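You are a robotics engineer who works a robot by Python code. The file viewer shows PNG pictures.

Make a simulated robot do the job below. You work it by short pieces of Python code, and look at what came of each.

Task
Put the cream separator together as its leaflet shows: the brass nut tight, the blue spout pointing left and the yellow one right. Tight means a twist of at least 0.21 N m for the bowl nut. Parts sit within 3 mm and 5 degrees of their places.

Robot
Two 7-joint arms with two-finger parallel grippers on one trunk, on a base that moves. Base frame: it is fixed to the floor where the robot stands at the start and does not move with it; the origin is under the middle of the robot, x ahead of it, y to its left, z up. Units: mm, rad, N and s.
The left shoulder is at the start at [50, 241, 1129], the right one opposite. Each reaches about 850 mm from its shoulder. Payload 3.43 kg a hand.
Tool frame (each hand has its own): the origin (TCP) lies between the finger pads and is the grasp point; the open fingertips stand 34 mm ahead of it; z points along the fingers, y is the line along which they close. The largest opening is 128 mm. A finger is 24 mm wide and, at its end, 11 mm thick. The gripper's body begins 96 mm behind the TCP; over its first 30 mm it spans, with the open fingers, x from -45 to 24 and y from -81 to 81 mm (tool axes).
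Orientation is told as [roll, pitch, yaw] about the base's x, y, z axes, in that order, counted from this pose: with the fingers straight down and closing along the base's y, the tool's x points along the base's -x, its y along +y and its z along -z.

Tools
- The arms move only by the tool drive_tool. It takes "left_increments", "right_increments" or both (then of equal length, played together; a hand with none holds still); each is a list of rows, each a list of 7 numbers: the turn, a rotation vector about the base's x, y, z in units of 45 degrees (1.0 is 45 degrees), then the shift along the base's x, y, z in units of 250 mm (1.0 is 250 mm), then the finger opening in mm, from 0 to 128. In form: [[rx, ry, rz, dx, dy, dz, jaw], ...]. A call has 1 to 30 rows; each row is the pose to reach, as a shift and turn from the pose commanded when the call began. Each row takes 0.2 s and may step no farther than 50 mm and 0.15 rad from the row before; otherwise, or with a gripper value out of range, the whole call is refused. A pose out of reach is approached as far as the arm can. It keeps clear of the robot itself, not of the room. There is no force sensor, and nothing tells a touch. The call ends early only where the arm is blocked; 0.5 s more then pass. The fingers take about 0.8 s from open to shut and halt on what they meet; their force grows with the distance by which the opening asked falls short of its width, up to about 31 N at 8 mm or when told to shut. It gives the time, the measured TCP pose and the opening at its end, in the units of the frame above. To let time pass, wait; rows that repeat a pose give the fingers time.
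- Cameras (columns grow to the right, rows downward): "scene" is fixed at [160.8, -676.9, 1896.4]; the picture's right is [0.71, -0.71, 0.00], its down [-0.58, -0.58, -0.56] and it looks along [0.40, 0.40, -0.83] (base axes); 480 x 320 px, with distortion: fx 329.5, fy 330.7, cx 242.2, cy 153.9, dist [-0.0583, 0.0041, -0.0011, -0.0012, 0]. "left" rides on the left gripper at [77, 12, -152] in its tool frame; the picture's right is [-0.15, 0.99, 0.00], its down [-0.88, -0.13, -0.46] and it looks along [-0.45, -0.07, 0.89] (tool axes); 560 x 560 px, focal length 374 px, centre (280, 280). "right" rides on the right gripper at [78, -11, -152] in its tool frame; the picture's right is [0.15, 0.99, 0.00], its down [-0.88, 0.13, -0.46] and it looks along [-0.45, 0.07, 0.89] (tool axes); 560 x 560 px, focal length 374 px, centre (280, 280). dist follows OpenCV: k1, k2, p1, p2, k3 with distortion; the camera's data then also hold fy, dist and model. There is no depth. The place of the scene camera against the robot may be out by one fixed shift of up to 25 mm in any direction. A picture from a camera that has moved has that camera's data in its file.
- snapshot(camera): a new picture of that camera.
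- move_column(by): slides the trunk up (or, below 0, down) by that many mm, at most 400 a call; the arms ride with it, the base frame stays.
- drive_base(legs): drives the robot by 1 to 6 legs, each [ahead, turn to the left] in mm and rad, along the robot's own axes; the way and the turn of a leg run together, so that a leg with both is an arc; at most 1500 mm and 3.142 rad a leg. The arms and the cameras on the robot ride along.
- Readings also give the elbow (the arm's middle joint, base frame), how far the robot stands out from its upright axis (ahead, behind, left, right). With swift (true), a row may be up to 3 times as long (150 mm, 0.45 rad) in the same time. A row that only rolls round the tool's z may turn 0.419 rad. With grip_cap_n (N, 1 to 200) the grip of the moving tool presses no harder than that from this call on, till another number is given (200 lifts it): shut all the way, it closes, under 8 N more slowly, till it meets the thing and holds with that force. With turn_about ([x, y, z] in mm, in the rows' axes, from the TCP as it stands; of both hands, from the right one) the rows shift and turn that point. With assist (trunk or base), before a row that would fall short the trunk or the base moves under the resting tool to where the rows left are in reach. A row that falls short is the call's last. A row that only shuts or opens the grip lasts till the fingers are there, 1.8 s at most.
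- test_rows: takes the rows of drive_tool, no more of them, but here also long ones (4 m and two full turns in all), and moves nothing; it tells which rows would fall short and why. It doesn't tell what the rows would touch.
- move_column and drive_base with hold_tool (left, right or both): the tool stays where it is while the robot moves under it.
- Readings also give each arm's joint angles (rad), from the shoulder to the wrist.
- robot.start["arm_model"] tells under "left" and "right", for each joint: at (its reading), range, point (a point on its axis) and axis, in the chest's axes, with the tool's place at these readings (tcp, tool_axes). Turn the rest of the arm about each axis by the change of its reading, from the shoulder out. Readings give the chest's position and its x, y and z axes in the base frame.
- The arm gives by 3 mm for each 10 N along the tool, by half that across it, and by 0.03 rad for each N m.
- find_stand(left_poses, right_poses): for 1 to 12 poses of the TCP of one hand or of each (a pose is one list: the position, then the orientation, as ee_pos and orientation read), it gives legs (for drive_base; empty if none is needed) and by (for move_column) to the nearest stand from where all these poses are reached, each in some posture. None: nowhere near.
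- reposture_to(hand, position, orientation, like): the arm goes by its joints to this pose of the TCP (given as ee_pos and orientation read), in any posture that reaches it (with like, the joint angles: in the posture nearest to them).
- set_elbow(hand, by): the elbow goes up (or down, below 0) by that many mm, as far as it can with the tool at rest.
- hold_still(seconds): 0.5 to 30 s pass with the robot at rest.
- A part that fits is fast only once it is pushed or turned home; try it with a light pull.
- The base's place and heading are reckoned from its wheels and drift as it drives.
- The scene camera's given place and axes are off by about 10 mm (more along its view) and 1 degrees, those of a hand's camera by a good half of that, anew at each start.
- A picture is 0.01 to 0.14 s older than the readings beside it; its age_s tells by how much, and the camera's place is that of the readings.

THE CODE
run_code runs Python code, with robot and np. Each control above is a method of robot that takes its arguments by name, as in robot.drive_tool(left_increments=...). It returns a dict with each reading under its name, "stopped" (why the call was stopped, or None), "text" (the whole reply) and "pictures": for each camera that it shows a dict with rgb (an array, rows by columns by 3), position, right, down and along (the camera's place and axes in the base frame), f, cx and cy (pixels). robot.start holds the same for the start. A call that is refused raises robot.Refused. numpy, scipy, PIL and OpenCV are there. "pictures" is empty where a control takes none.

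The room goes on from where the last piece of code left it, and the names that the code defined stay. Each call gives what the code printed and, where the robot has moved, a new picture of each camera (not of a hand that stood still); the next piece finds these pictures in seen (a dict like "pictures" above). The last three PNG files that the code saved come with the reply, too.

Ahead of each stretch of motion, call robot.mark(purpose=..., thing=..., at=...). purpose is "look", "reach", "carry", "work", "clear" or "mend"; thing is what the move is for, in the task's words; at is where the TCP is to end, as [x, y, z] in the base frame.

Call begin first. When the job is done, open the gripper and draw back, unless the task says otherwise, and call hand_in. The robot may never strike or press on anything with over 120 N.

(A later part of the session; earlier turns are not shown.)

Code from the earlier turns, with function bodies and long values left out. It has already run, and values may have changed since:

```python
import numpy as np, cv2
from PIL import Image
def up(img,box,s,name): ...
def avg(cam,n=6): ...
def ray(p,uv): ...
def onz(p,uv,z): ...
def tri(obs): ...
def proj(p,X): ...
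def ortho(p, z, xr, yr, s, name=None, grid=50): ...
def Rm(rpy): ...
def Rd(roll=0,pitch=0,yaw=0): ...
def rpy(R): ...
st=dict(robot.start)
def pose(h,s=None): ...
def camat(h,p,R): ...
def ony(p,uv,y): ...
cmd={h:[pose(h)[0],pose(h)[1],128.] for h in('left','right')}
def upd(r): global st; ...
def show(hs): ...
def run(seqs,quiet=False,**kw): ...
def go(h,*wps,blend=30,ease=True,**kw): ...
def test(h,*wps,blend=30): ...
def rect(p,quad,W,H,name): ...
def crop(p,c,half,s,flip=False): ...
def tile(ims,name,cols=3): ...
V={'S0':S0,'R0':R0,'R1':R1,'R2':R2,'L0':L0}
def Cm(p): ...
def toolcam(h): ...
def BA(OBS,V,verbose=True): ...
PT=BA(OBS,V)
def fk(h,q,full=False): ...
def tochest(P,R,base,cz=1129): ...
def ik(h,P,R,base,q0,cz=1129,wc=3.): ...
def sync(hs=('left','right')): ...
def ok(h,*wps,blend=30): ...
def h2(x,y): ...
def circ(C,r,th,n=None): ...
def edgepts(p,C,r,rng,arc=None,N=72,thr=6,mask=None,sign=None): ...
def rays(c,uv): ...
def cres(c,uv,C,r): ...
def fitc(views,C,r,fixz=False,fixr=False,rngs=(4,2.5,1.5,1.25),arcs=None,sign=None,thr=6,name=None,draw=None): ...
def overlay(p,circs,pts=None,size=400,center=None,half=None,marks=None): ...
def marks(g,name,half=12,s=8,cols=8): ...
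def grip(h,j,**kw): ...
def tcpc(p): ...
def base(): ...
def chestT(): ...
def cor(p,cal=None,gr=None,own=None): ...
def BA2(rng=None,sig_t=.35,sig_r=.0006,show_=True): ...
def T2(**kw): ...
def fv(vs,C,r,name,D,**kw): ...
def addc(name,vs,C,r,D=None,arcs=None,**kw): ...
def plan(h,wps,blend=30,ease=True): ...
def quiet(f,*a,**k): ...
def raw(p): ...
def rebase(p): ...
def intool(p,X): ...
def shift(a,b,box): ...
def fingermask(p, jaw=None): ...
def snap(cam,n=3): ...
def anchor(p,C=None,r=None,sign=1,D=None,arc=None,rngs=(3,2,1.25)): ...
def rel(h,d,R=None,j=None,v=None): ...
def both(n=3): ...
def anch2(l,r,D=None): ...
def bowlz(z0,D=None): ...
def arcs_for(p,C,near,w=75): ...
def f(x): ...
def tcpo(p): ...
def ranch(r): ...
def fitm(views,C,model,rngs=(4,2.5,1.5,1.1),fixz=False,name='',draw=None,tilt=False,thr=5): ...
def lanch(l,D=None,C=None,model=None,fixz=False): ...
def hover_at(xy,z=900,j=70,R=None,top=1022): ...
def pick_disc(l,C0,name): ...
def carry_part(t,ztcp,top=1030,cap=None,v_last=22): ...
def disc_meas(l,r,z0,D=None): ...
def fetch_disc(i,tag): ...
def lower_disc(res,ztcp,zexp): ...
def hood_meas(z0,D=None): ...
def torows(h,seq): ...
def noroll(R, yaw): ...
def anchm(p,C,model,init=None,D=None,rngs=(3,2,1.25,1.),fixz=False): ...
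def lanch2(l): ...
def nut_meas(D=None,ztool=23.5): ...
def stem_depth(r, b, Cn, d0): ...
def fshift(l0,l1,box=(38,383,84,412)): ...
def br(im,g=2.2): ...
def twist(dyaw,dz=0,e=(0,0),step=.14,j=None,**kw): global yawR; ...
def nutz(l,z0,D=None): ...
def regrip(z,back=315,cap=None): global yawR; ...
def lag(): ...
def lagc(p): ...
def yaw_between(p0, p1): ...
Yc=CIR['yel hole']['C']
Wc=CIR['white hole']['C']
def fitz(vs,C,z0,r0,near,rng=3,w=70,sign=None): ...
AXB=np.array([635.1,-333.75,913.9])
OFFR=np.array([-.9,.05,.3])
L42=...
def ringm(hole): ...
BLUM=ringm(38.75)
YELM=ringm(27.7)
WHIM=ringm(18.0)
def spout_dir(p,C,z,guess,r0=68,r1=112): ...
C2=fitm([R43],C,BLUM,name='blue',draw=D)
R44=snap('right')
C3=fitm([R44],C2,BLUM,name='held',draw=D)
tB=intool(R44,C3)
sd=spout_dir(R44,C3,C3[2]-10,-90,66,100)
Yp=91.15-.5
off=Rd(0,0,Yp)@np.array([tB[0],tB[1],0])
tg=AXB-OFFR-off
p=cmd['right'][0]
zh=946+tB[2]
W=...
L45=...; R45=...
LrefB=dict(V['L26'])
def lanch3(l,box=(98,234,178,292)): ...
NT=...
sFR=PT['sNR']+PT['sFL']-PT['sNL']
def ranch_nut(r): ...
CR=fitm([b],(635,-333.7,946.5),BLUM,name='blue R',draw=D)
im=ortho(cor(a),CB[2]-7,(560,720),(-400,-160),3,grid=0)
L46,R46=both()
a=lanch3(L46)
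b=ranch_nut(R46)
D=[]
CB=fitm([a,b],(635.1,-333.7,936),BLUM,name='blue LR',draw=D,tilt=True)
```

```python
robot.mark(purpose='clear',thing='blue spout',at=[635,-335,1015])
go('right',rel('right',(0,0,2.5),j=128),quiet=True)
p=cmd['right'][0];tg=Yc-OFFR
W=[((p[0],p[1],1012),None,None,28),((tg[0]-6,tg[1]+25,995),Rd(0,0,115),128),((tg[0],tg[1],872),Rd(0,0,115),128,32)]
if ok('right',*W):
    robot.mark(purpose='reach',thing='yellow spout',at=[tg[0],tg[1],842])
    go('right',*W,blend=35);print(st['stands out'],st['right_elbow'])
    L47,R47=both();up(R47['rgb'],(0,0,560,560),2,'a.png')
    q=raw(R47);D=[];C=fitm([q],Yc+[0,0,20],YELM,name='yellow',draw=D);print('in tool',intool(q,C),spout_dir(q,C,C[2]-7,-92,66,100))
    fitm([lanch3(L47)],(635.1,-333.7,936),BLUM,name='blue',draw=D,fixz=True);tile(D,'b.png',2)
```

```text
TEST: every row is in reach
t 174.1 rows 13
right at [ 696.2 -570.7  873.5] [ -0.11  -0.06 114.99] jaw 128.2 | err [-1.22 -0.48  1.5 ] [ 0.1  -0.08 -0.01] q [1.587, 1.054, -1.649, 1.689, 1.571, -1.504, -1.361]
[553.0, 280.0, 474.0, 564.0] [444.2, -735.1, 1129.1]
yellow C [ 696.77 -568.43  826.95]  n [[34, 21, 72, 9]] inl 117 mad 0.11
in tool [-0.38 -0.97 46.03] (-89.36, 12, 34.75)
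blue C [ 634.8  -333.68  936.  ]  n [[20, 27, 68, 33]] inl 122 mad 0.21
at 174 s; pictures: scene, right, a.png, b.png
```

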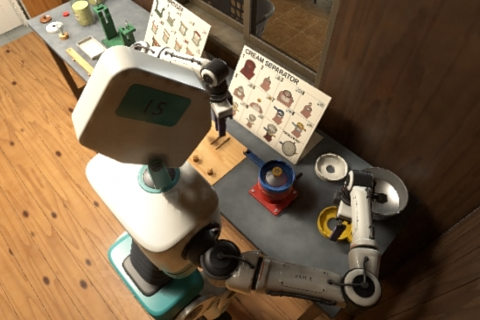

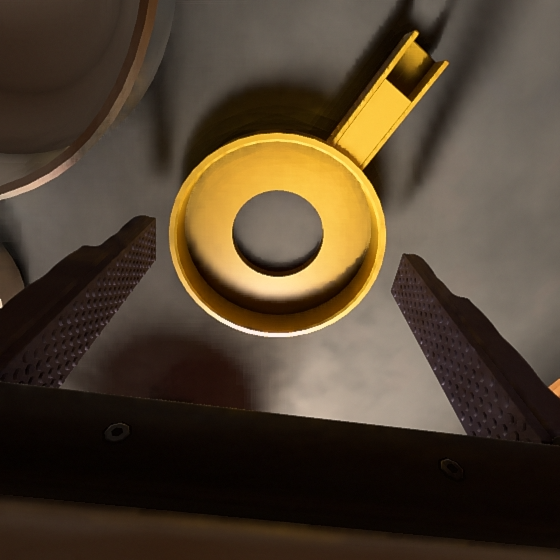

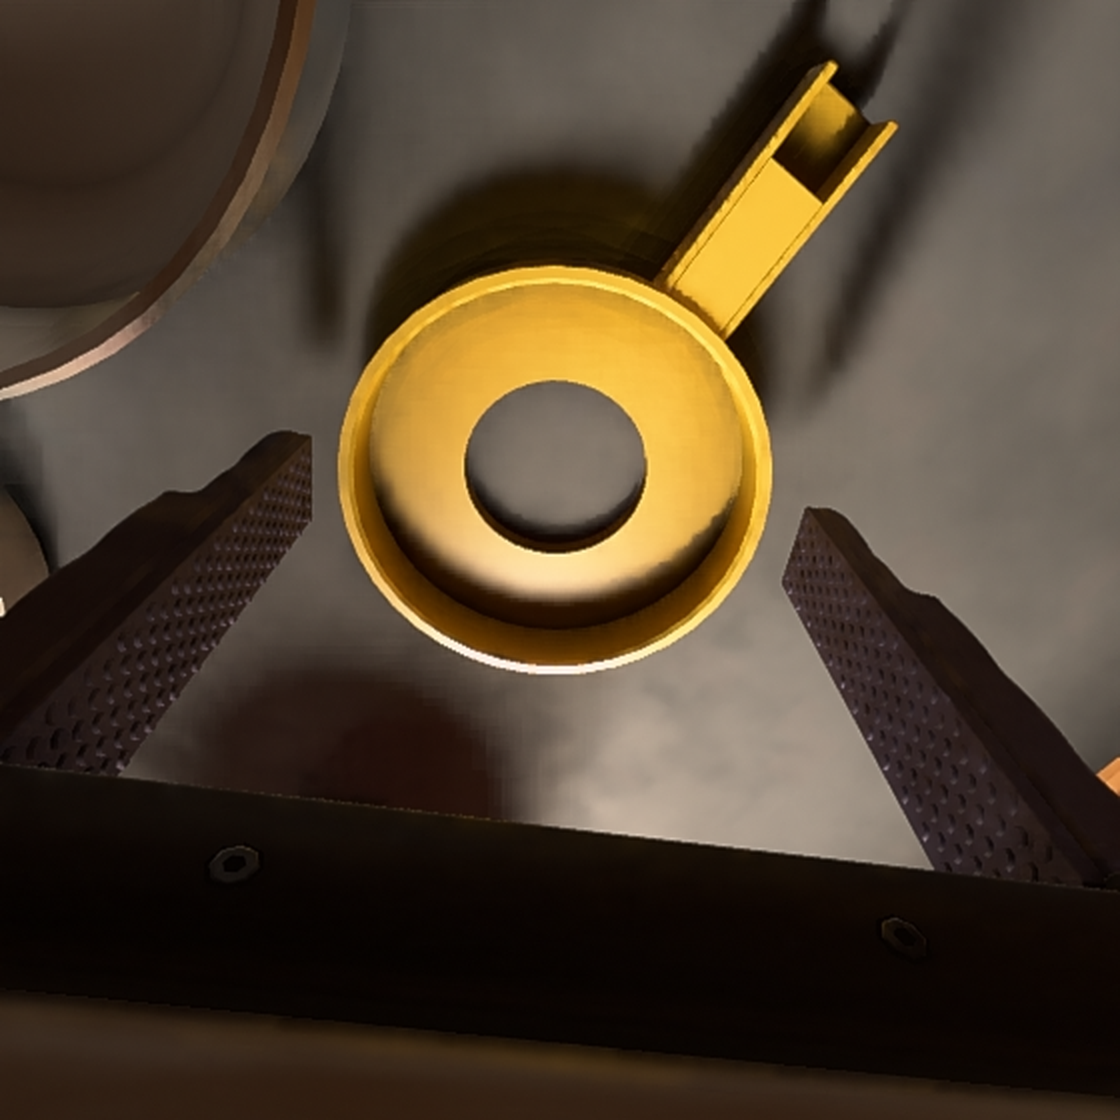

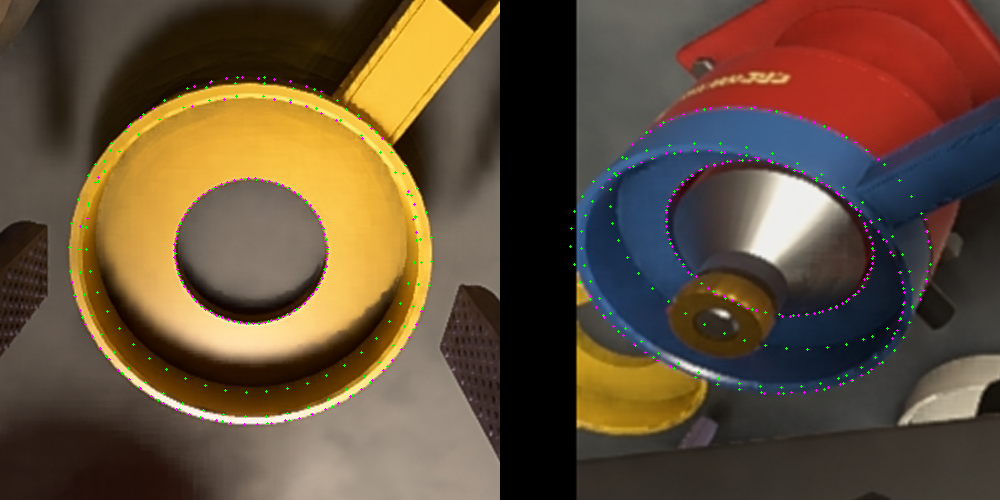

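```python
c=cor(q)
for z in(818,822):
    m1=(onz(c,h2(773,155),z)+onz(c,h2(821,203),z))/2;m2=(onz(c,h2(832,62),z)+onz(c,h2(894,124),z))/2
    print(z,[np.degrees(np.arctan2(m[1]-C[1],m[0]-C[0])).round(2) for m in(m1,m2)],np.linalg.norm(m2[:2]-C[:2]))
angY=np.degrees(np.arctan2(m2[1]-C[1],m2[0]-C[0]))
d=(C-tcpo(q)[0])*[.7,.7,0]+[0,0,-(intool(q,C)[2]-15.3)];print(d)
go('right',rel('right',d*[1,1,0]+[0,0,-6],v=8),rel('right',d,v=11),blend=0,quiet=True)
R48=snap('right');C2=fitm([R48],C,YELM,name='down');t=intool(R48,C2);print(t)
if abs(t[2]-15.3)<2.5:
    grip('right',0)
    R49=snap('right');D=[];C3=fitm([R49],C2,YELM,name='held',draw=D);tY=intool(R49,C3);print('in tool',tY)
    Yp=115+(-89.0-angY);print('place yaw',Yp)
    off=Rd(0,0,Yp)@np.array([tY[0],tY[1],0]);tg=AXB-OFFR-off;p=cmd['right'][0];zh=968+tY[2]
    W=[(p+[0,0,70],None,0,25),((p[0]-8,p[1]+30,1005),None,0),((tg[0]+8,tg[1]-45,1026),Rd(0,0,Yp),0),((tg[0],tg[1],1022),None,0,30),((tg[0],tg[1],zh),None,0,18)]
    if 117<st['right_gripper_width']<123 and ok('right',*W,blend=20):
        robot.mark(purpose='carry',thing='yellow spout',at=[tg[0],tg[1],973])
        go('right',*W,blend=20)
        L50,R50=both();up(R50['rgb'],(0,0,560,560),2,'a.png');up(L50['rgb'],(0,270,260,470),4,'b.png')
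```

```text
818 [np.float64(-93.31), np.float64(-93.13)] 120.67093450883196
822 [np.float64(-92.8), np.float64(-92.71)] 119.58073663488636
[  0.56   0.51 -30.73]
down C [ 697.16 -568.59  827.12]  n [[32, 20, 72, 7]] inl 116 mad 0.14
[-0.08  0.04 15.54]
t 176.5 rows 1
right at [ 696.9 -569.7  842.6] [ -0.11   0.06 114.99] jaw 120.0 | err [-1.08  0.01  1.33] [-0.   -0.13 -0.01] q [1.52, 1.042, -1.674, 1.672, 1.529, -1.426, -1.36]
held C [ 697.33 -568.5   827.79]  n [[31, 19, 72, 10]] inl 115 mad 0.15
in tool [ 0.15 -0.17 14.94]
place yaw 118.71396378304897
TEST: every row is in reach
t 179.6 rows 14
right at [ 634.1 -332.1  983.2] [  0.11  -0.06 118.6 ] jaw 120.0 | err [-1.68  1.65  0.26] [-0.    0.13 -0.11] q [1.805, 0.541, -1.557, 1.836, 1.803, -1.649, -0.754]
at 180 s; pictures: scene, right, a.png, b.png
```

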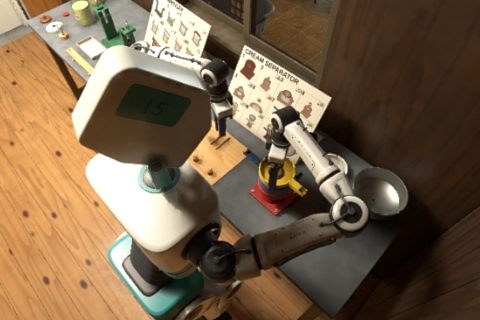

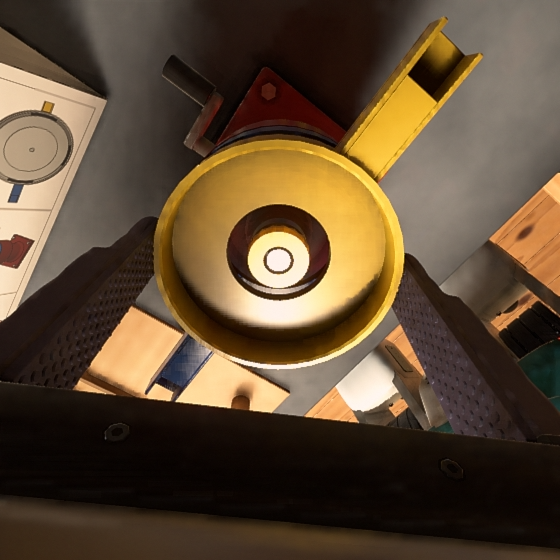

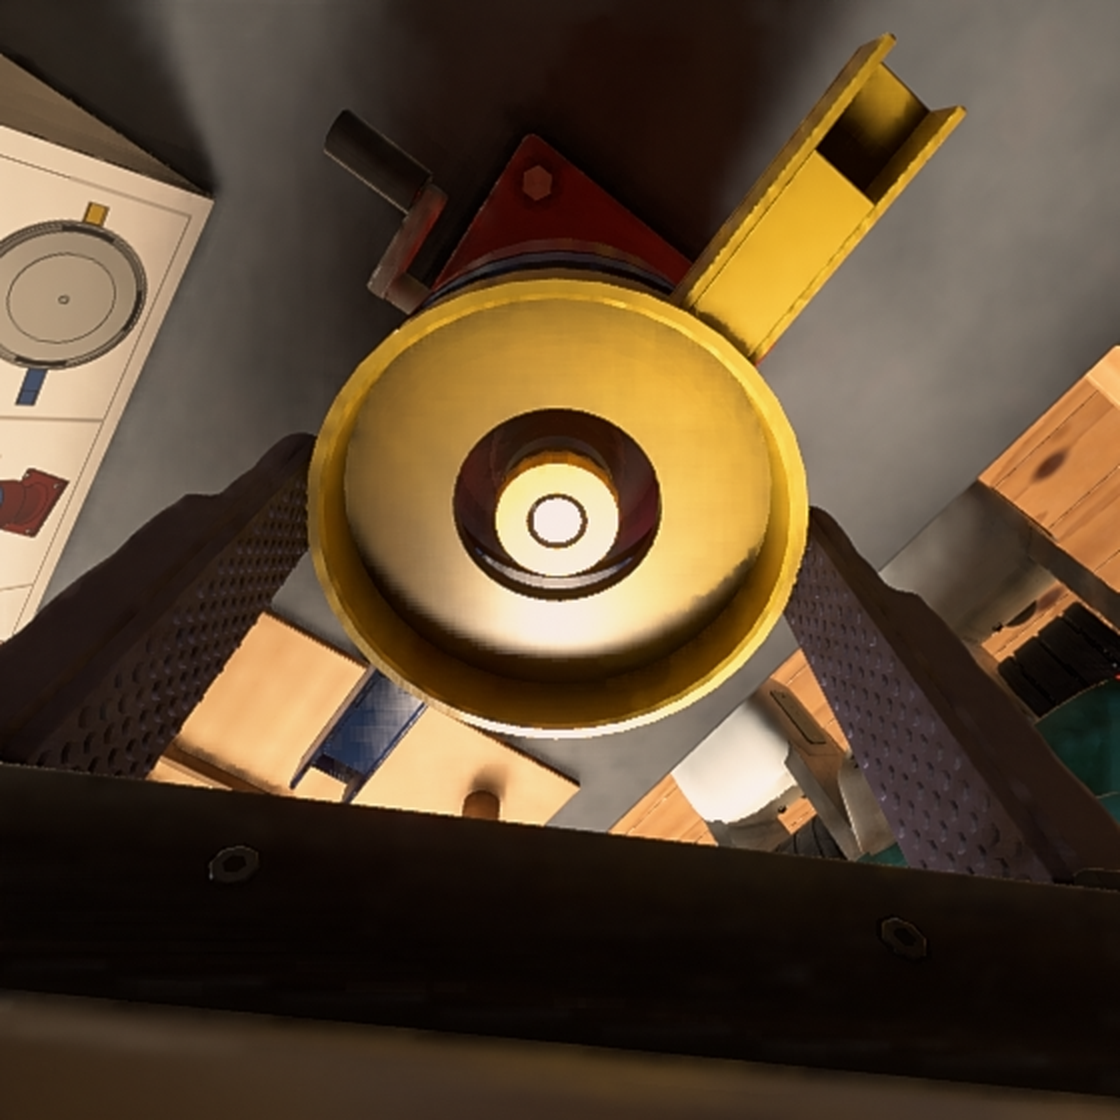

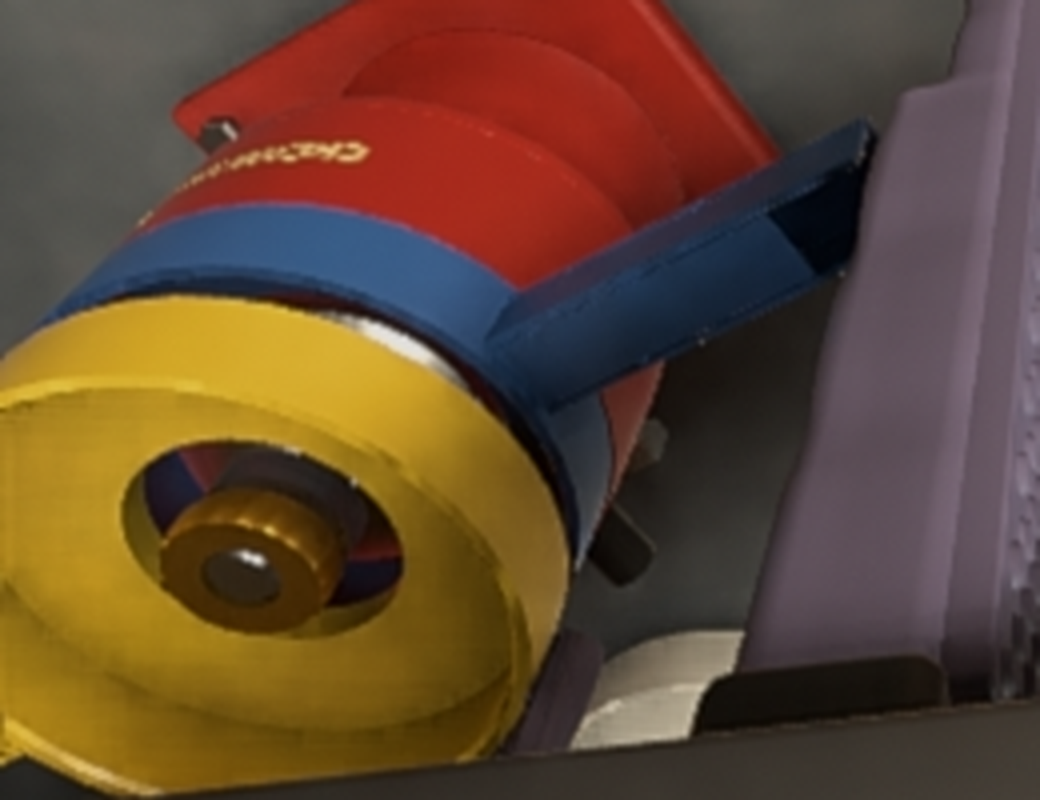

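```python
a=lanch3(L50);b=ranch_nut(R50);D=[]
YM2=[YELM[0],YELM[2]]
CR=fitm([b],(635,-333.7,968),YM2,name='yellow R')
CY=fitm([a,b],CR,YELM,name='yellow LR',draw=D);print(CY[:2]-AXB[:2],tcpo(b)[0],cmd['right'][0])
c=cor(b);z=CY[2]-5.5
m1=(onz(c,h2(816,149),z)+onz(c,h2(873,203),z))/2;m2=(onz(c,h2(889,34),z)+onz(c,h2(962,108),z))/2
print('yellow dir',[np.degrees(np.arctan2(m[1]-CY[1],m[0]-CY[0])).round(2) for m in(m1,m2)])
m=(onz(c,h2(294,787),930.5)+onz(c,h2(345,802),930.5))/2;print('blue dir',np.degrees(np.arctan2(m[1]-AXB[1],m[0]-AXB[0])))
tile(D,'a.png',2)
```

```text
nut anchor C [ 636.01 -333.54  957.74]  n [[72, 72]] inl 135 mad 0.18
yellow R C [ 634.53 -332.92  968.24]  n [[30, 72]] inl 97 mad 0.09
yellow LR C [ 634.63 -333.06  968.62]  n [[3, 32, 71, 27], [30, 22, 72, 6]] inl 216 mad 0.20
[-0.47  0.69] [ 634.38 -332.76  982.9 ] [ 635.78 -333.75  982.94]
yellow dir [np.float64(-89.17), np.float64(-88.93)]
blue dir 91.51383493584052
at 180 s; pictures: a.png
```

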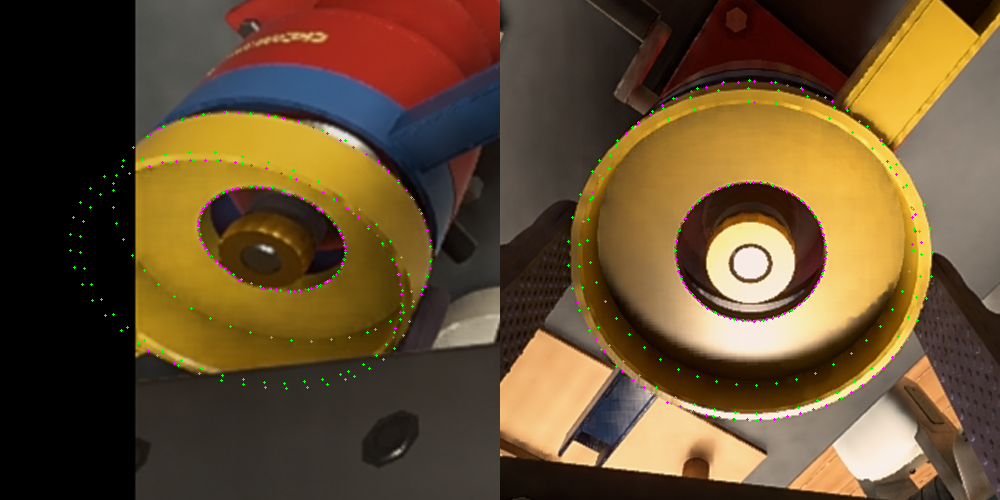

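```python
go('right',rel('right',(.2,-.45,-4),v=4),rel('right',(.2,-.45,-13.2),v=4),blend=0)
L51,R51=both();a=lanch3(L51);b=ranch_nut(R51);D=[]
CY=fitm([a,b],(635.1,-333.7,958),YELM,name='yellow LR',draw=D,tilt=True);print(CY[:2]-AXB[:2],tcpo(b)[0],tcpo(b)[1].T@(CY-tcpo(b)[0]))
tile(D,'a.png',2);up(L51['rgb'],(0,270,260,470),4,'b.png')
bb=(st['chest position'][0],st['chest position'][1],base()[2]);cz=st['chest position'][2];qn=np.array(st['right_joint angles'])
sh=np.array(st['chest position'])+np.array(st['chest axes']).T@np.array([50,-241,0]);print('shoulder',sh)
for nm,P,yaw in [('white centre',(869.3,-418.6,844),90),('white centre hover',(869.3,-418.6,875),90),('white centre up',(850,-418.6,930),90),('white near',(810,-424,844),95),('white near hi',(810,-424,900),95),('tank near',(786,-592,885),78),('tank up',(760,-560,1020),78),('tank over',(545,-313,1110),78),('tank set',(545,-313,1060),78)]:
    q_,e,m,el=ik('right',P,Rd(0,0,yaw),bb,qn,cz);print(nm,q_,'e%.1f m%.2f'%(e,m),el.round())
```

```text
t 180.8 rows 5
right at [ 634.9 -334.5  973.3] [ -0.06  -0.06 118.66] jaw 120.0 | err [-1.08 -0.3   3.56] [ 0.08 -0.02 -0.05] q [1.785, 0.55, -1.566, 1.85, 1.778, -1.632, -0.752]
 nut anchor C [ 636.58 -332.55  957.74]  n [[72, 72]] inl 143 mad 0.15
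yellow LR C [ 635.16 -334.01  957.62] ('tilt', array([-0.14, -0.16])) n [[9, 33, 57, 31], [30, 21, 72, 19]] inl 206 mad 0.22
[ 0.06 -0.26] [ 634.55 -333.45  971.39] [ 0.79 -0.23 13.77]
shoulder [ 270.19 -477.62 1128.47]
white centre [ 1.46  0.14 -1.43  0.46  1.41 -1.53 -1.24] e0.1 m0.42 [ 579. -496. 1097.]
white centre hover [ 1.52  0.15 -1.47  0.49  1.47 -1.57 -1.23] e0.1 m0.44 [ 580. -501. 1114.]
white centre up [ 1.65  0.27 -1.61  0.74  1.64 -1.61 -1.09] e0.0 m0.39 [ 574. -538. 1152.]
white near [ 1.5   0.44 -1.61  1.08  1.55 -1.48 -1.01] e0.0 m0.53 [ 560. -589. 1108.]
white near hi [ 1.63  0.45 -1.66  1.09  1.65 -1.54 -1.  ] e0.0 m0.47 [ 560. -590. 1144.]
tank near [ 1.59  0.81 -1.63  1.19  1.6  -1.53 -0.98] e0.0 m0.47 [ 501. -686. 1131.]
tank up [ 1.96  0.8  -1.79  1.29  1.81 -1.71 -0.87] e0.0 m0.30 [ 489. -683. 1211.]
tank over [ 2.23  0.5  -1.56  1.9   2.23 -1.68  0.09] e0.0 m0.33 [ 494. -606. 1301.]
tank set [ 2.14  0.52 -1.6   2.01  2.13 -1.59  0.14] e0.0 m0.41 [ 508. -611. 1279.]
at 181 s; pictures: scene, right, a.png, b.png
```

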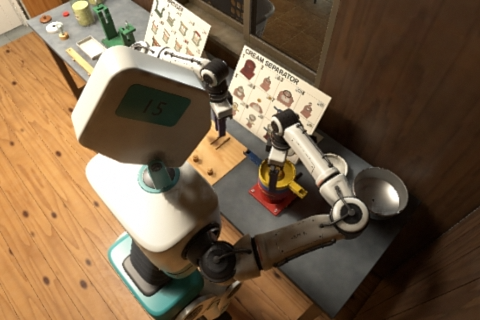

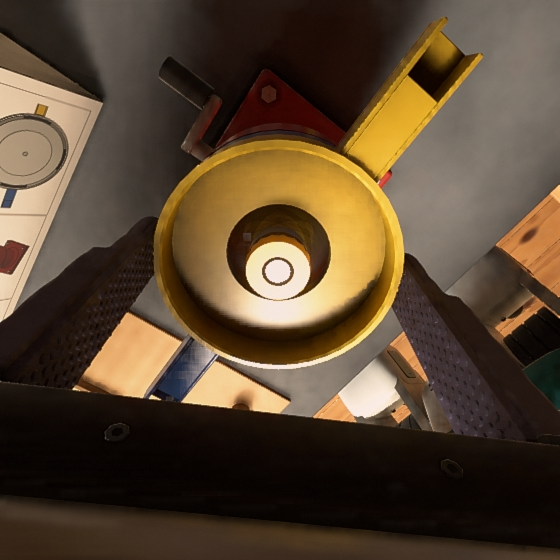

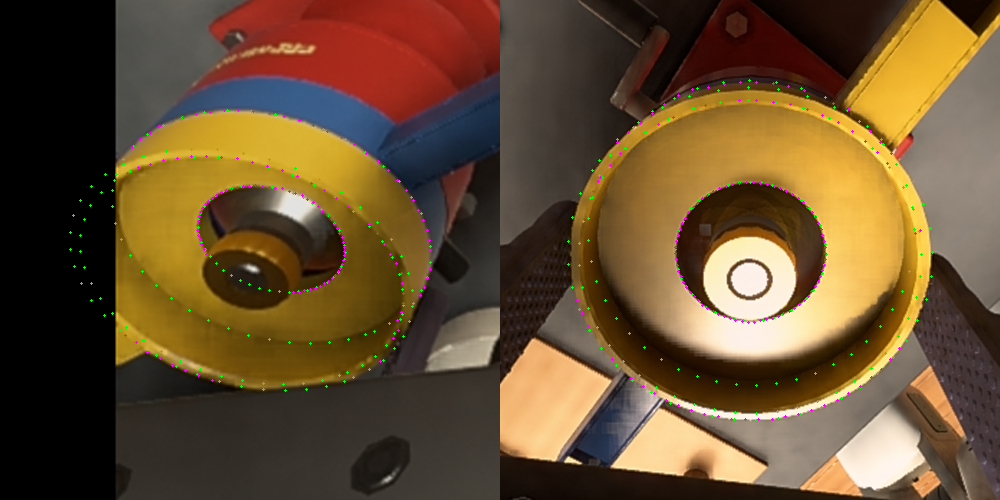

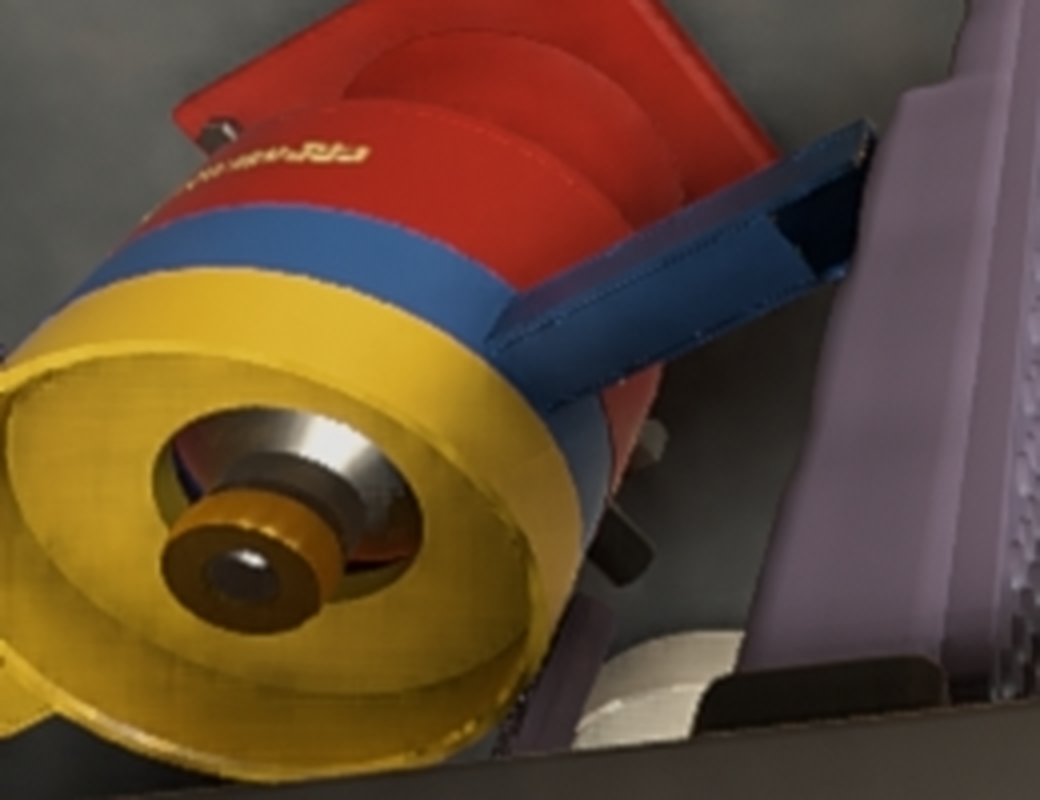

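```python
robot.mark(purpose='clear',thing='yellow spout',at=[635,-335,1025])
go('right',rel('right',(0,0,2.5),j=128),quiet=True)
p=cmd['right'][0];tg=Wc-OFFR
W=[((p[0],p[1],1022),None,None,26),((730,-395,1015),Rd(0,0,100),128),((tg[0]-22,tg[1],930),Rd(0,0,92),128),((tg[0],tg[1],874),Rd(0,0,92),128,25)]
if ok('right',*W,((tg[0],tg[1],843),None,128,25)):
    robot.mark(purpose='reach',thing='white cover',at=[tg[0],tg[1],843])
    go('right',*W,blend=30);print(st['chest position'],base())
    L52,R52=both();up(R52['rgb'],(0,0,560,560),2,'a.png')
    q=raw(R52);D=[];C=fitm([q],Wc+[0,0,20],WHIM,name='white',draw=D);print('in tool',intool(q,C))
    fitm([lanch3(L52)],(635.1,-333.7,957.7),YELM,name='yellow',draw=D,fixz=True);tile(D,'b.png',2)
```

```text
TEST: every row is in reach
t 184.5 rows 12
right at [ 868.5 -418.2  875.3] [ 0.06 -0.11 91.96] jaw 128.0 | err [-0.79  0.43  1.3 ] [ 0.11  0.06 -0.04] q [1.555, 0.157, -1.623, 0.496, 1.613, -1.532, -1.253]
[218.0, -236.4, 1128.9] (218.0, -238.0, 0.013)
white C [ 870.72 -417.32  825.34]  n [[34, 17, 60, 26]] inl 100 mad 0.23
in tool [ 0.3 -1.7 49. ]
yellow C [ 635.36 -334.61  957.7 ]  n [[8, 34, 60, 31]] inl 126 mad 0.17
at 184 s; pictures: scene, right, a.png, b.png
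```

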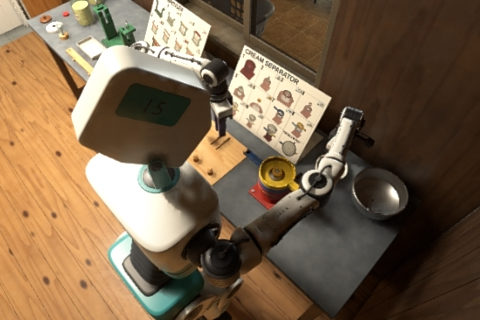

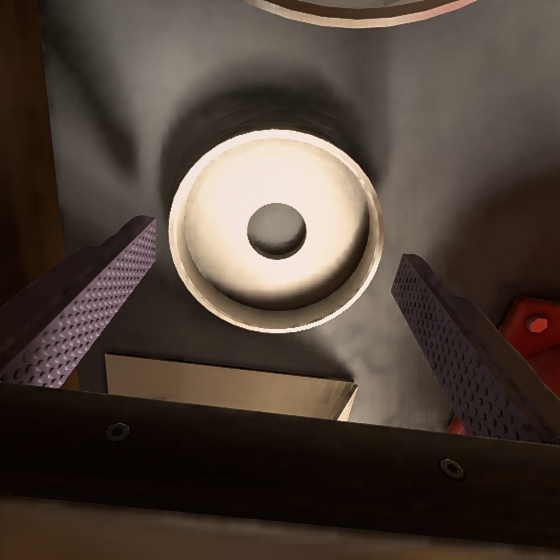

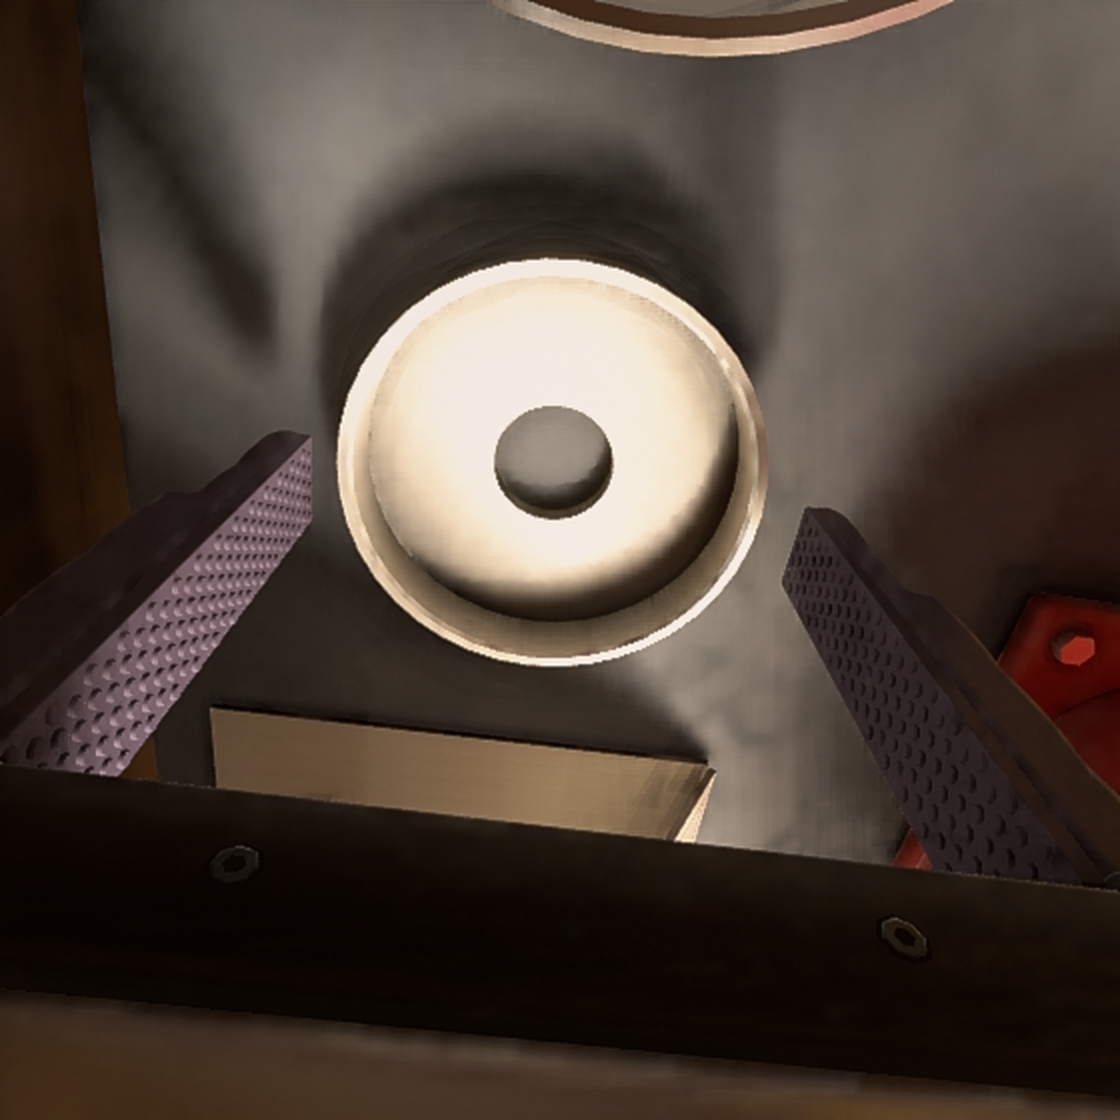

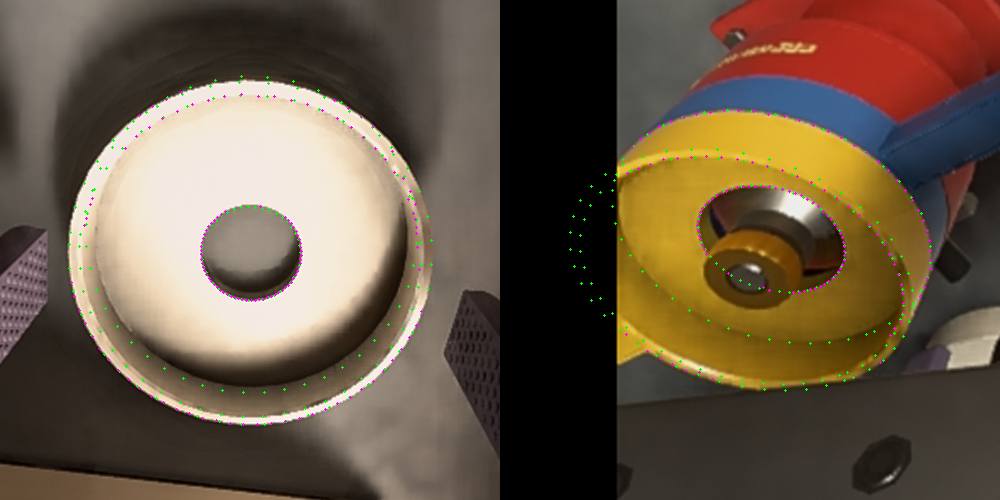

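```python
WM2=[(0,60.45,None,None),(-20,18.0,None,None)]
C=fitm([q],C,WM2,name='white');print(intool(q,C))
d=(C-tcpo(q)[0])*[.75,.75,0];d[2]=827+15.3-OFFR[2]-cmd['right'][0][2];print(d)
go('right',rel('right',d*[1,1,0]+[0,0,-7],v=7),rel('right',d,v=11),blend=0,quiet=True)
R53=snap('right');C2=fitm([R53],C,WM2,name='down');t=intool(R53,C2);print(t)
if abs(t[2]-15.3)<2.5:
    grip('right',0)
    R54=snap('right');C3=fitm([R54],C2,WM2,name='held');tW=intool(R54,C3);print('in tool',tW)
    Yp=92
    off=Rd(0,0,Yp)@np.array([tW[0],tW[1],0]);tg=AXB-OFFR-off;p=cmd['right'][0];zh=990.5+tW[2]
    W=[(p+[-2,0,45],None,0,20),((p[0]-45,p[1]+2,975),None,0),((tg[0]+110,tg[1]-55,1030),Rd(0,0,Yp),0),((tg[0],tg[1],1026),None,0,34),((tg[0],tg[1],zh),None,0,14)]
    if 117<st['right_gripper_width']<123 and ok('right',*W,blend=20):
        robot.mark(purpose='carry',thing='white cover',at=[tg[0],tg[1],995])
        go('right',*W,blend=20)
        L55,R55=both();up(R55['rgb'],(100,80,460,440),3,'a.png');up(L55['rgb'],(0,270,260,470),4,'b.png')
```

```text
white C [ 870.78 -417.96  826.17]  n [[72, 72]] inl 128 mad 0.21
[ 0.93 -1.74 48.16]
[  1.29  -0.6  -32.  ]
down C [ 871.4  -417.76  825.15]  n [[60, 72]] inl 98 mad 0.24
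[-0.13 -0.86 16.16]
t 186.9 rows 1
right at [ 868.7 -419.6  843.7] [ 0.06 -0.11 91.96] jaw 118.6 | err [-1.88 -0.38  1.7 ] [ 0.11  0.06 -0.04] q [1.497, 0.138, -1.616, 0.452, 1.592, -1.484, -1.278]
held C [ 870.8  -418.11  825.99]  n [[58, 72]] inl 99 mad 0.24
in tool [ 0.04 -0.17 15.47]
TEST: every row is in reach
t 190.1 rows 14
right at [ 635.1 -335.5 1008.1] [ 0.06 -0.11 91.96] jaw 118.5 | err [-0.72 -1.74  2.13] [ 0.11  0.06 -0.04] q [1.861, 0.541, -1.552, 1.812, 1.855, -1.672, -0.304]
at 190 s; pictures: scene, right, a.png, b.png
```

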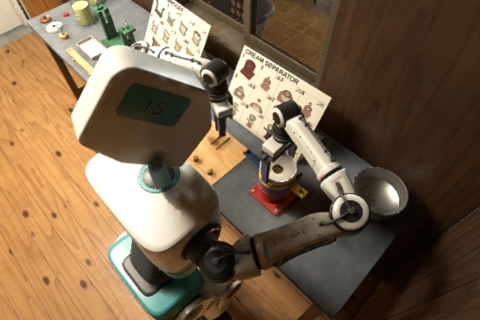

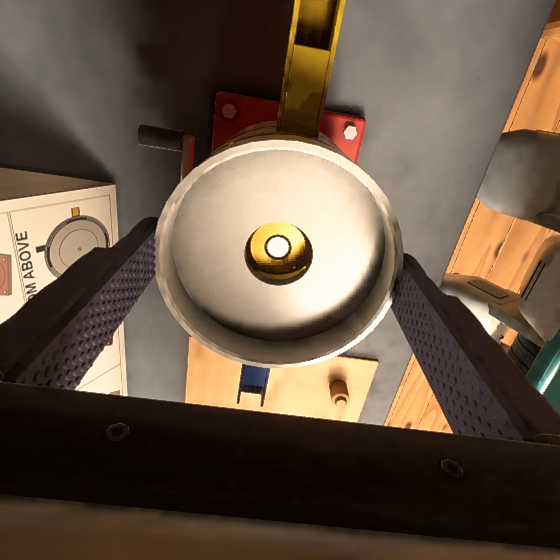

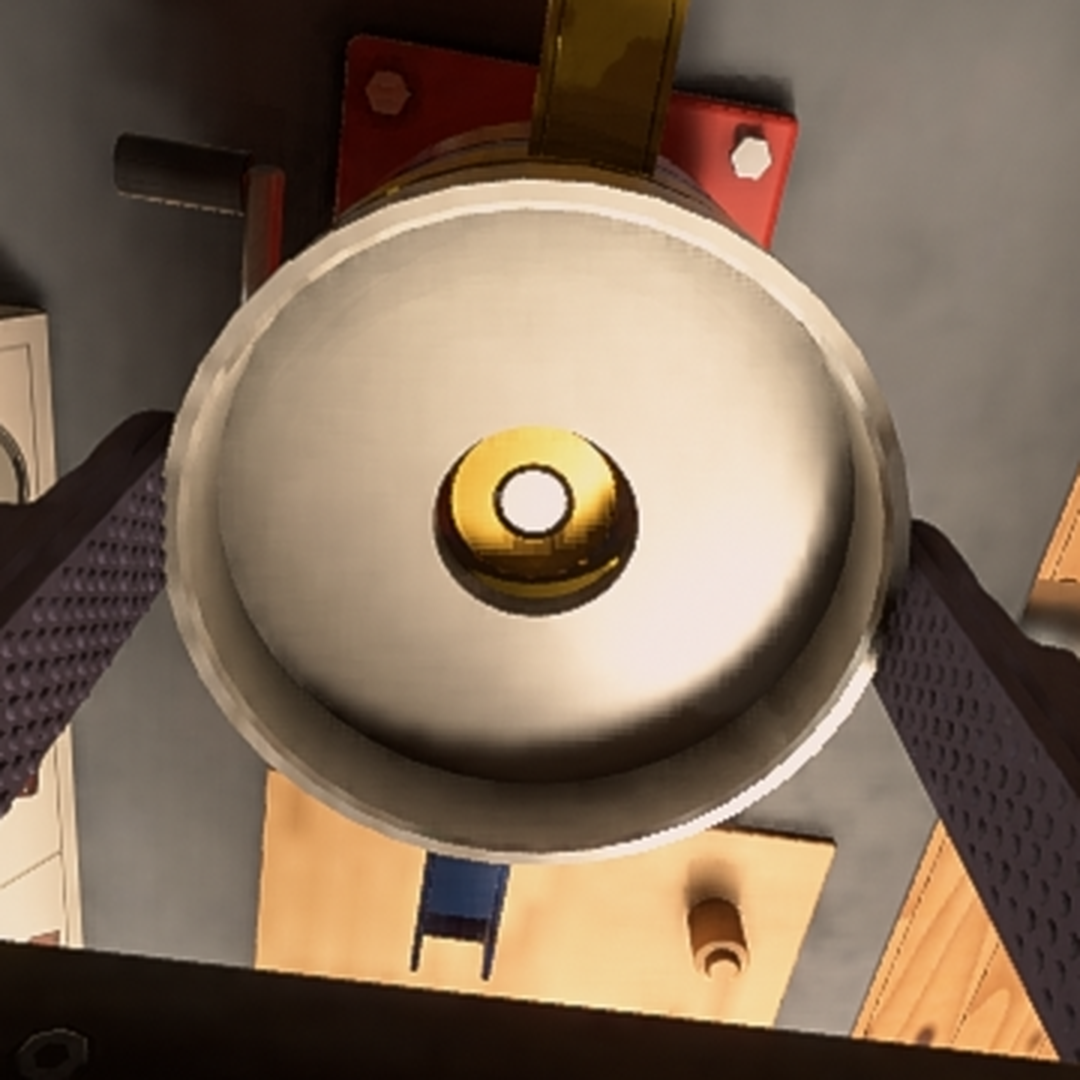

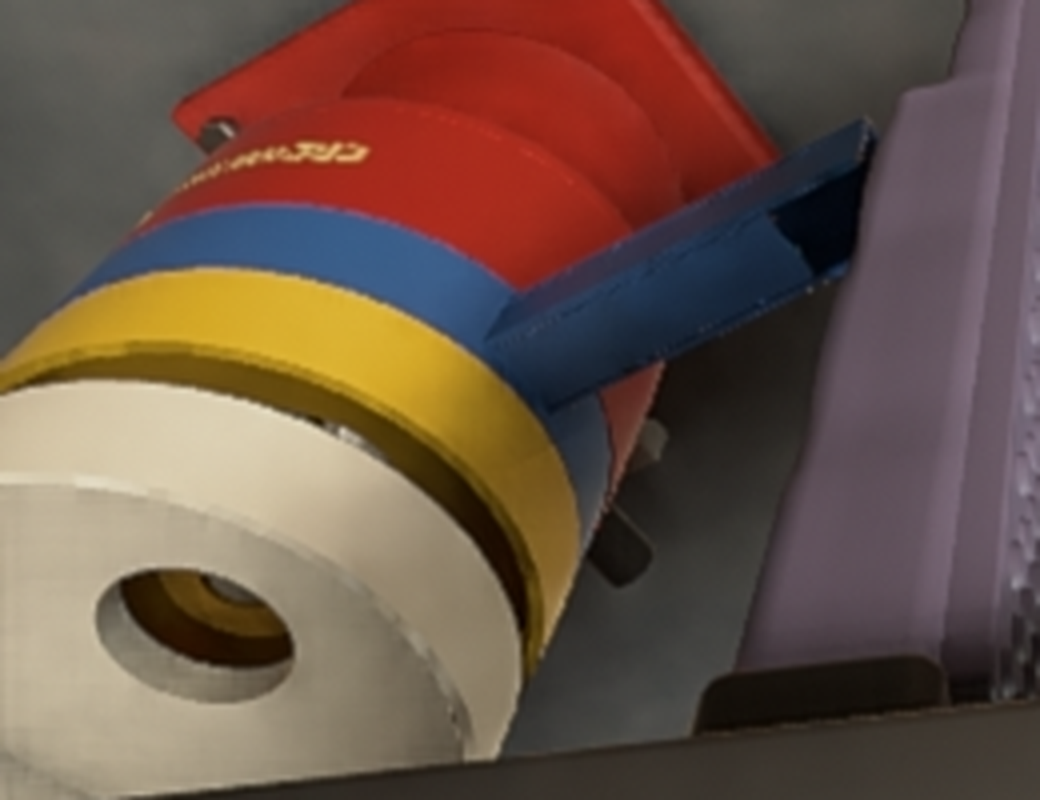

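```python
a=lanch3(L55)
D=[]
try:
    b=ranch_nut(R55)
    print(b['own'])
except Exception as e:
    print('err',e); b=raw(R55)
Cw=fitm([a,b],(635.1,-333.7,991),WHIM,draw=D,name='white both')
Cw2=fitm([a,raw(R55)],(635.1,-333.7,991),WHIM,name='white raw')
Cw3=fitm([a],(635.1,-333.7,991),WHIM,name='white left')
Cw4=fitm([b],(635.1,-333.7,991),WHIM,name='white right')
from PIL import Image
Image.fromarray(np.hstack([L55['rgb'],R55['rgb']])).save('/tmp/a.png')
```

```text
nut anchor C [ 634.37 -333.47  957.74]  n [[38, 49]] inl 50 mad 0.35
[ 0.8  -0.31 -0.22  0.    0.    0.  ]
white both C [ 636.18 -334.89  991.09]  n [[0, 20, 45, 14], [30, 21, 65, 10]] inl 108 mad 0.46
white raw C [ 635.38 -334.85  991.45]  n [[0, 27, 61, 16], [30, 18, 63, 17]] inl 137 mad 0.37
white left C [ 633.96 -333.44  992.89]  n [[0, 27, 72, 18]] inl 108 mad 0.14
white right C [ 636.41 -333.92  990.01]  n [[30, 16, 62, 25]] inl 90 mad 0.33
at 190 s; pictures: a.png
```

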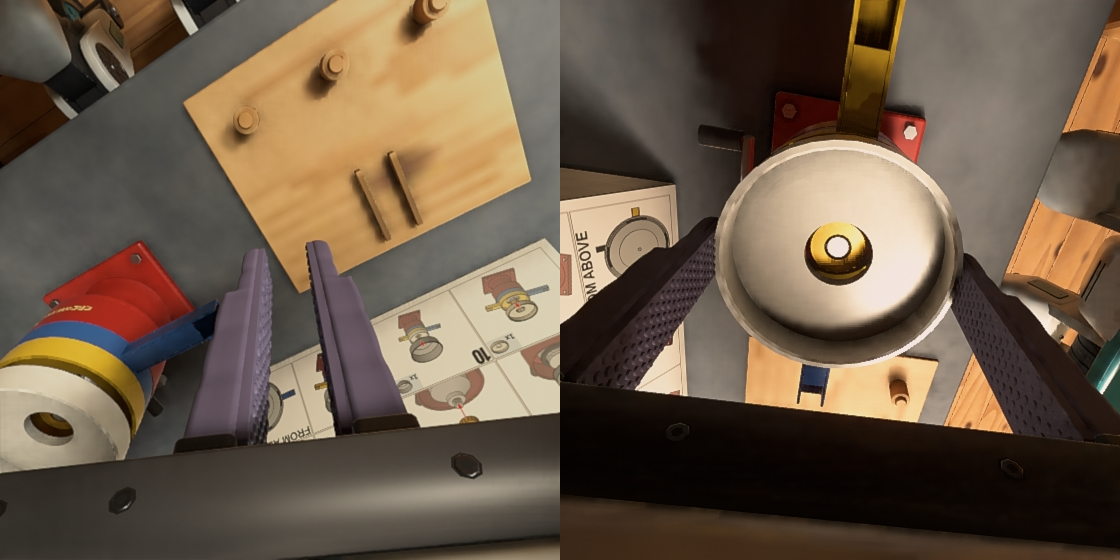

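```python
D=[]
Cw=fitm([a,b],(635.1,-333.7,991),WHIM,draw=D,name='white both')
print(tcpo(raw(R55))[0], tcpo(b)[0], cmd['right'][0]+OFFR)
D.append(overlay(b,[(NT,7.7),(NT,15.45),(Cw+[0,0,-20],18)],size=500))
D.append(overlay(a,[(np.array(AXB)+[0,0,43.7],60.45),(np.array(AXB)+[0,0,21.8],60.45),(Cw+[0,0,-22.1],60.3)],size=500))
tile(D,'/tmp/a.png',2)
```

```text
white both C [ 636.18 -334.89  991.09]  n [[0, 20, 45, 14], [30, 21, 65, 10]] inl 108 mad 0.46
[ 635.54 -334.34 1006.71] [ 636.34 -334.65 1006.49] [ 634.92 -333.71 1006.27]
at 190 s; pictures: a.png
```

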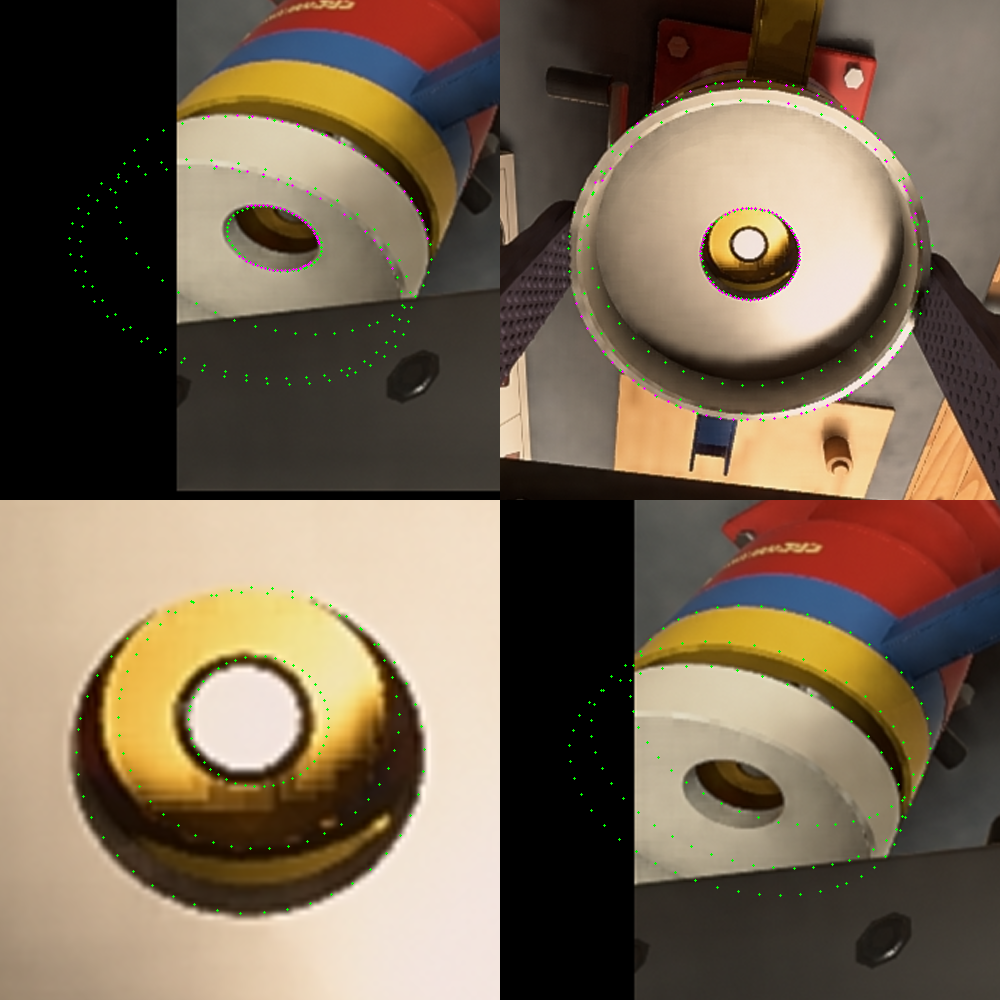

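```python
q=raw(R55);q['own']=np.array([0,0,-0.2,0,0,0.])
D=[]
Cf=fitm([q],NT+np.array([0.7,0,0]),[(0,7.7,None,1)],fixz=True,rngs=(2.5,1.5,1.1),name='nut+',draw=D)
Cf2=fitm([q],NT+np.array([0.7,0,0]),[(0,7.7,None,-1)],fixz=True,rngs=(2.5,1.5,1.1),name='nut-',draw=D)
tile(D,'/tmp/a.png',2)
for C_ in (Cf,Cf2):
    q['own'][:2]=(NT-C_)[:2]
    print(q['own'])
    fitm([a,q],(635.1,-333.7,991),WHIM,name='white both')
    fitm([q],(635.1,-333.7,991),WM2,name='white right')
    fitm([q],(635.1,-333.7,991.3),WM2,name='white right',fixz=True)
fitm([a],(635.1,-333.7,991.3),WHIM,name='white left',fixz=True)
```

```text
nut+ C [ 635.98 -333.46  957.74]  n [[72]] inl 72 mad 0.07
nut- C [ 634.85 -334.94  957.74]  n [[38]] inl 22 mad 0.44
[-0.81 -0.32 -0.2   0.    0.    0.  ]
white both C [ 634.82 -335.2   991.34]  n [[0, 27, 72, 18], [30, 18, 72, 22]] inl 188 mad 0.30
white right C [ 634.78 -334.53  990.74]  n [[57, 66]] inl 86 mad 0.33
white right C [ 634.9  -334.62  991.3 ]  n [[57, 68]] inl 75 mad 0.35
[ 0.32  1.16 -0.2   0.    0.    0.  ]
white both C [ 635.94 -333.89  991.67]  n [[0, 18, 40, 14], [30, 12, 72, 24]] inl 122 mad 0.38
white right C [ 635.91 -333.05  990.74]  n [[57, 66]] inl 86 mad 0.33
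white right C [ 636.03 -333.14  991.3 ]  n [[57, 68]] inl 75 mad 0.35
white left C [ 634.85 -335.15  991.3 ]  n [[0, 27, 72, 18]] inl 93 mad 0.23
at 190 s; pictures: a.png
```

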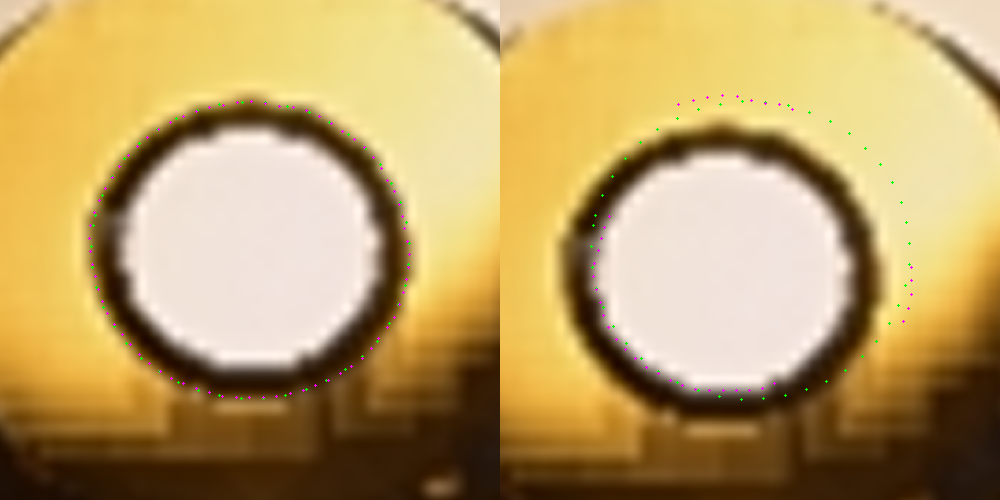

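```python
dx,dy=0.2,0.8
robot.mark(purpose='carry',thing='white cover',at=[float(x) for x in cmd['right'][0]+[dx,dy,-13.6]])
go('right',rel('right',(dx,dy,-4),v=4),rel('right',(dx,dy,-13.6),v=4),blend=0)
L56,R56=both()
a=lanch3(L56)
q=raw(R56);P=tcpo(q)[0];q['own']=np.array([0,0,.5*(cmd['right'][0][2]+OFFR[2]-P[2]),0,0,0.])
Cf=fitm([q],NT,[(0,7.7,None,1)],fixz=True,rngs=(4,2.5,1.5,1.1),name='nut+');q['own'][:2]=(NT-Cf)[:2]
D=[]
Cw=fitm([a,q],(635.1,-333.7,979.7),WHIM,draw=D,name='white both')
fitm([a],(635.1,-333.7,979.7),WHIM,name='white left')
print(intool(q,Cw))
tile(D,'/tmp/a.png',2)
```

```text
t 191.2 rows 5
right at [ 635.6 -333.   996.1] [ 0.06 -0.11 91.96] jaw 118.5 | err [-0.42 -0.04  3.73] [ 0.11  0.06 -0.04] q [1.838, 0.539, -1.562, 1.822, 1.833, -1.653, -0.298]
nut+ C [ 636.66 -333.38  957.74]  n [[72]] inl 72 mad 0.11
white both C [ 635.61 -333.54  979.79]  n [[0, 29, 72, 24], [30, 18, 72, 19]] inl 197 mad 0.32
white left C [ 634.91 -331.94  981.25]  n [[0, 28, 72, 22]] inl 114 mad 0.14
[ 0.95  1.21 16.31]
at 191 s; pictures: scene, right, a.png
```

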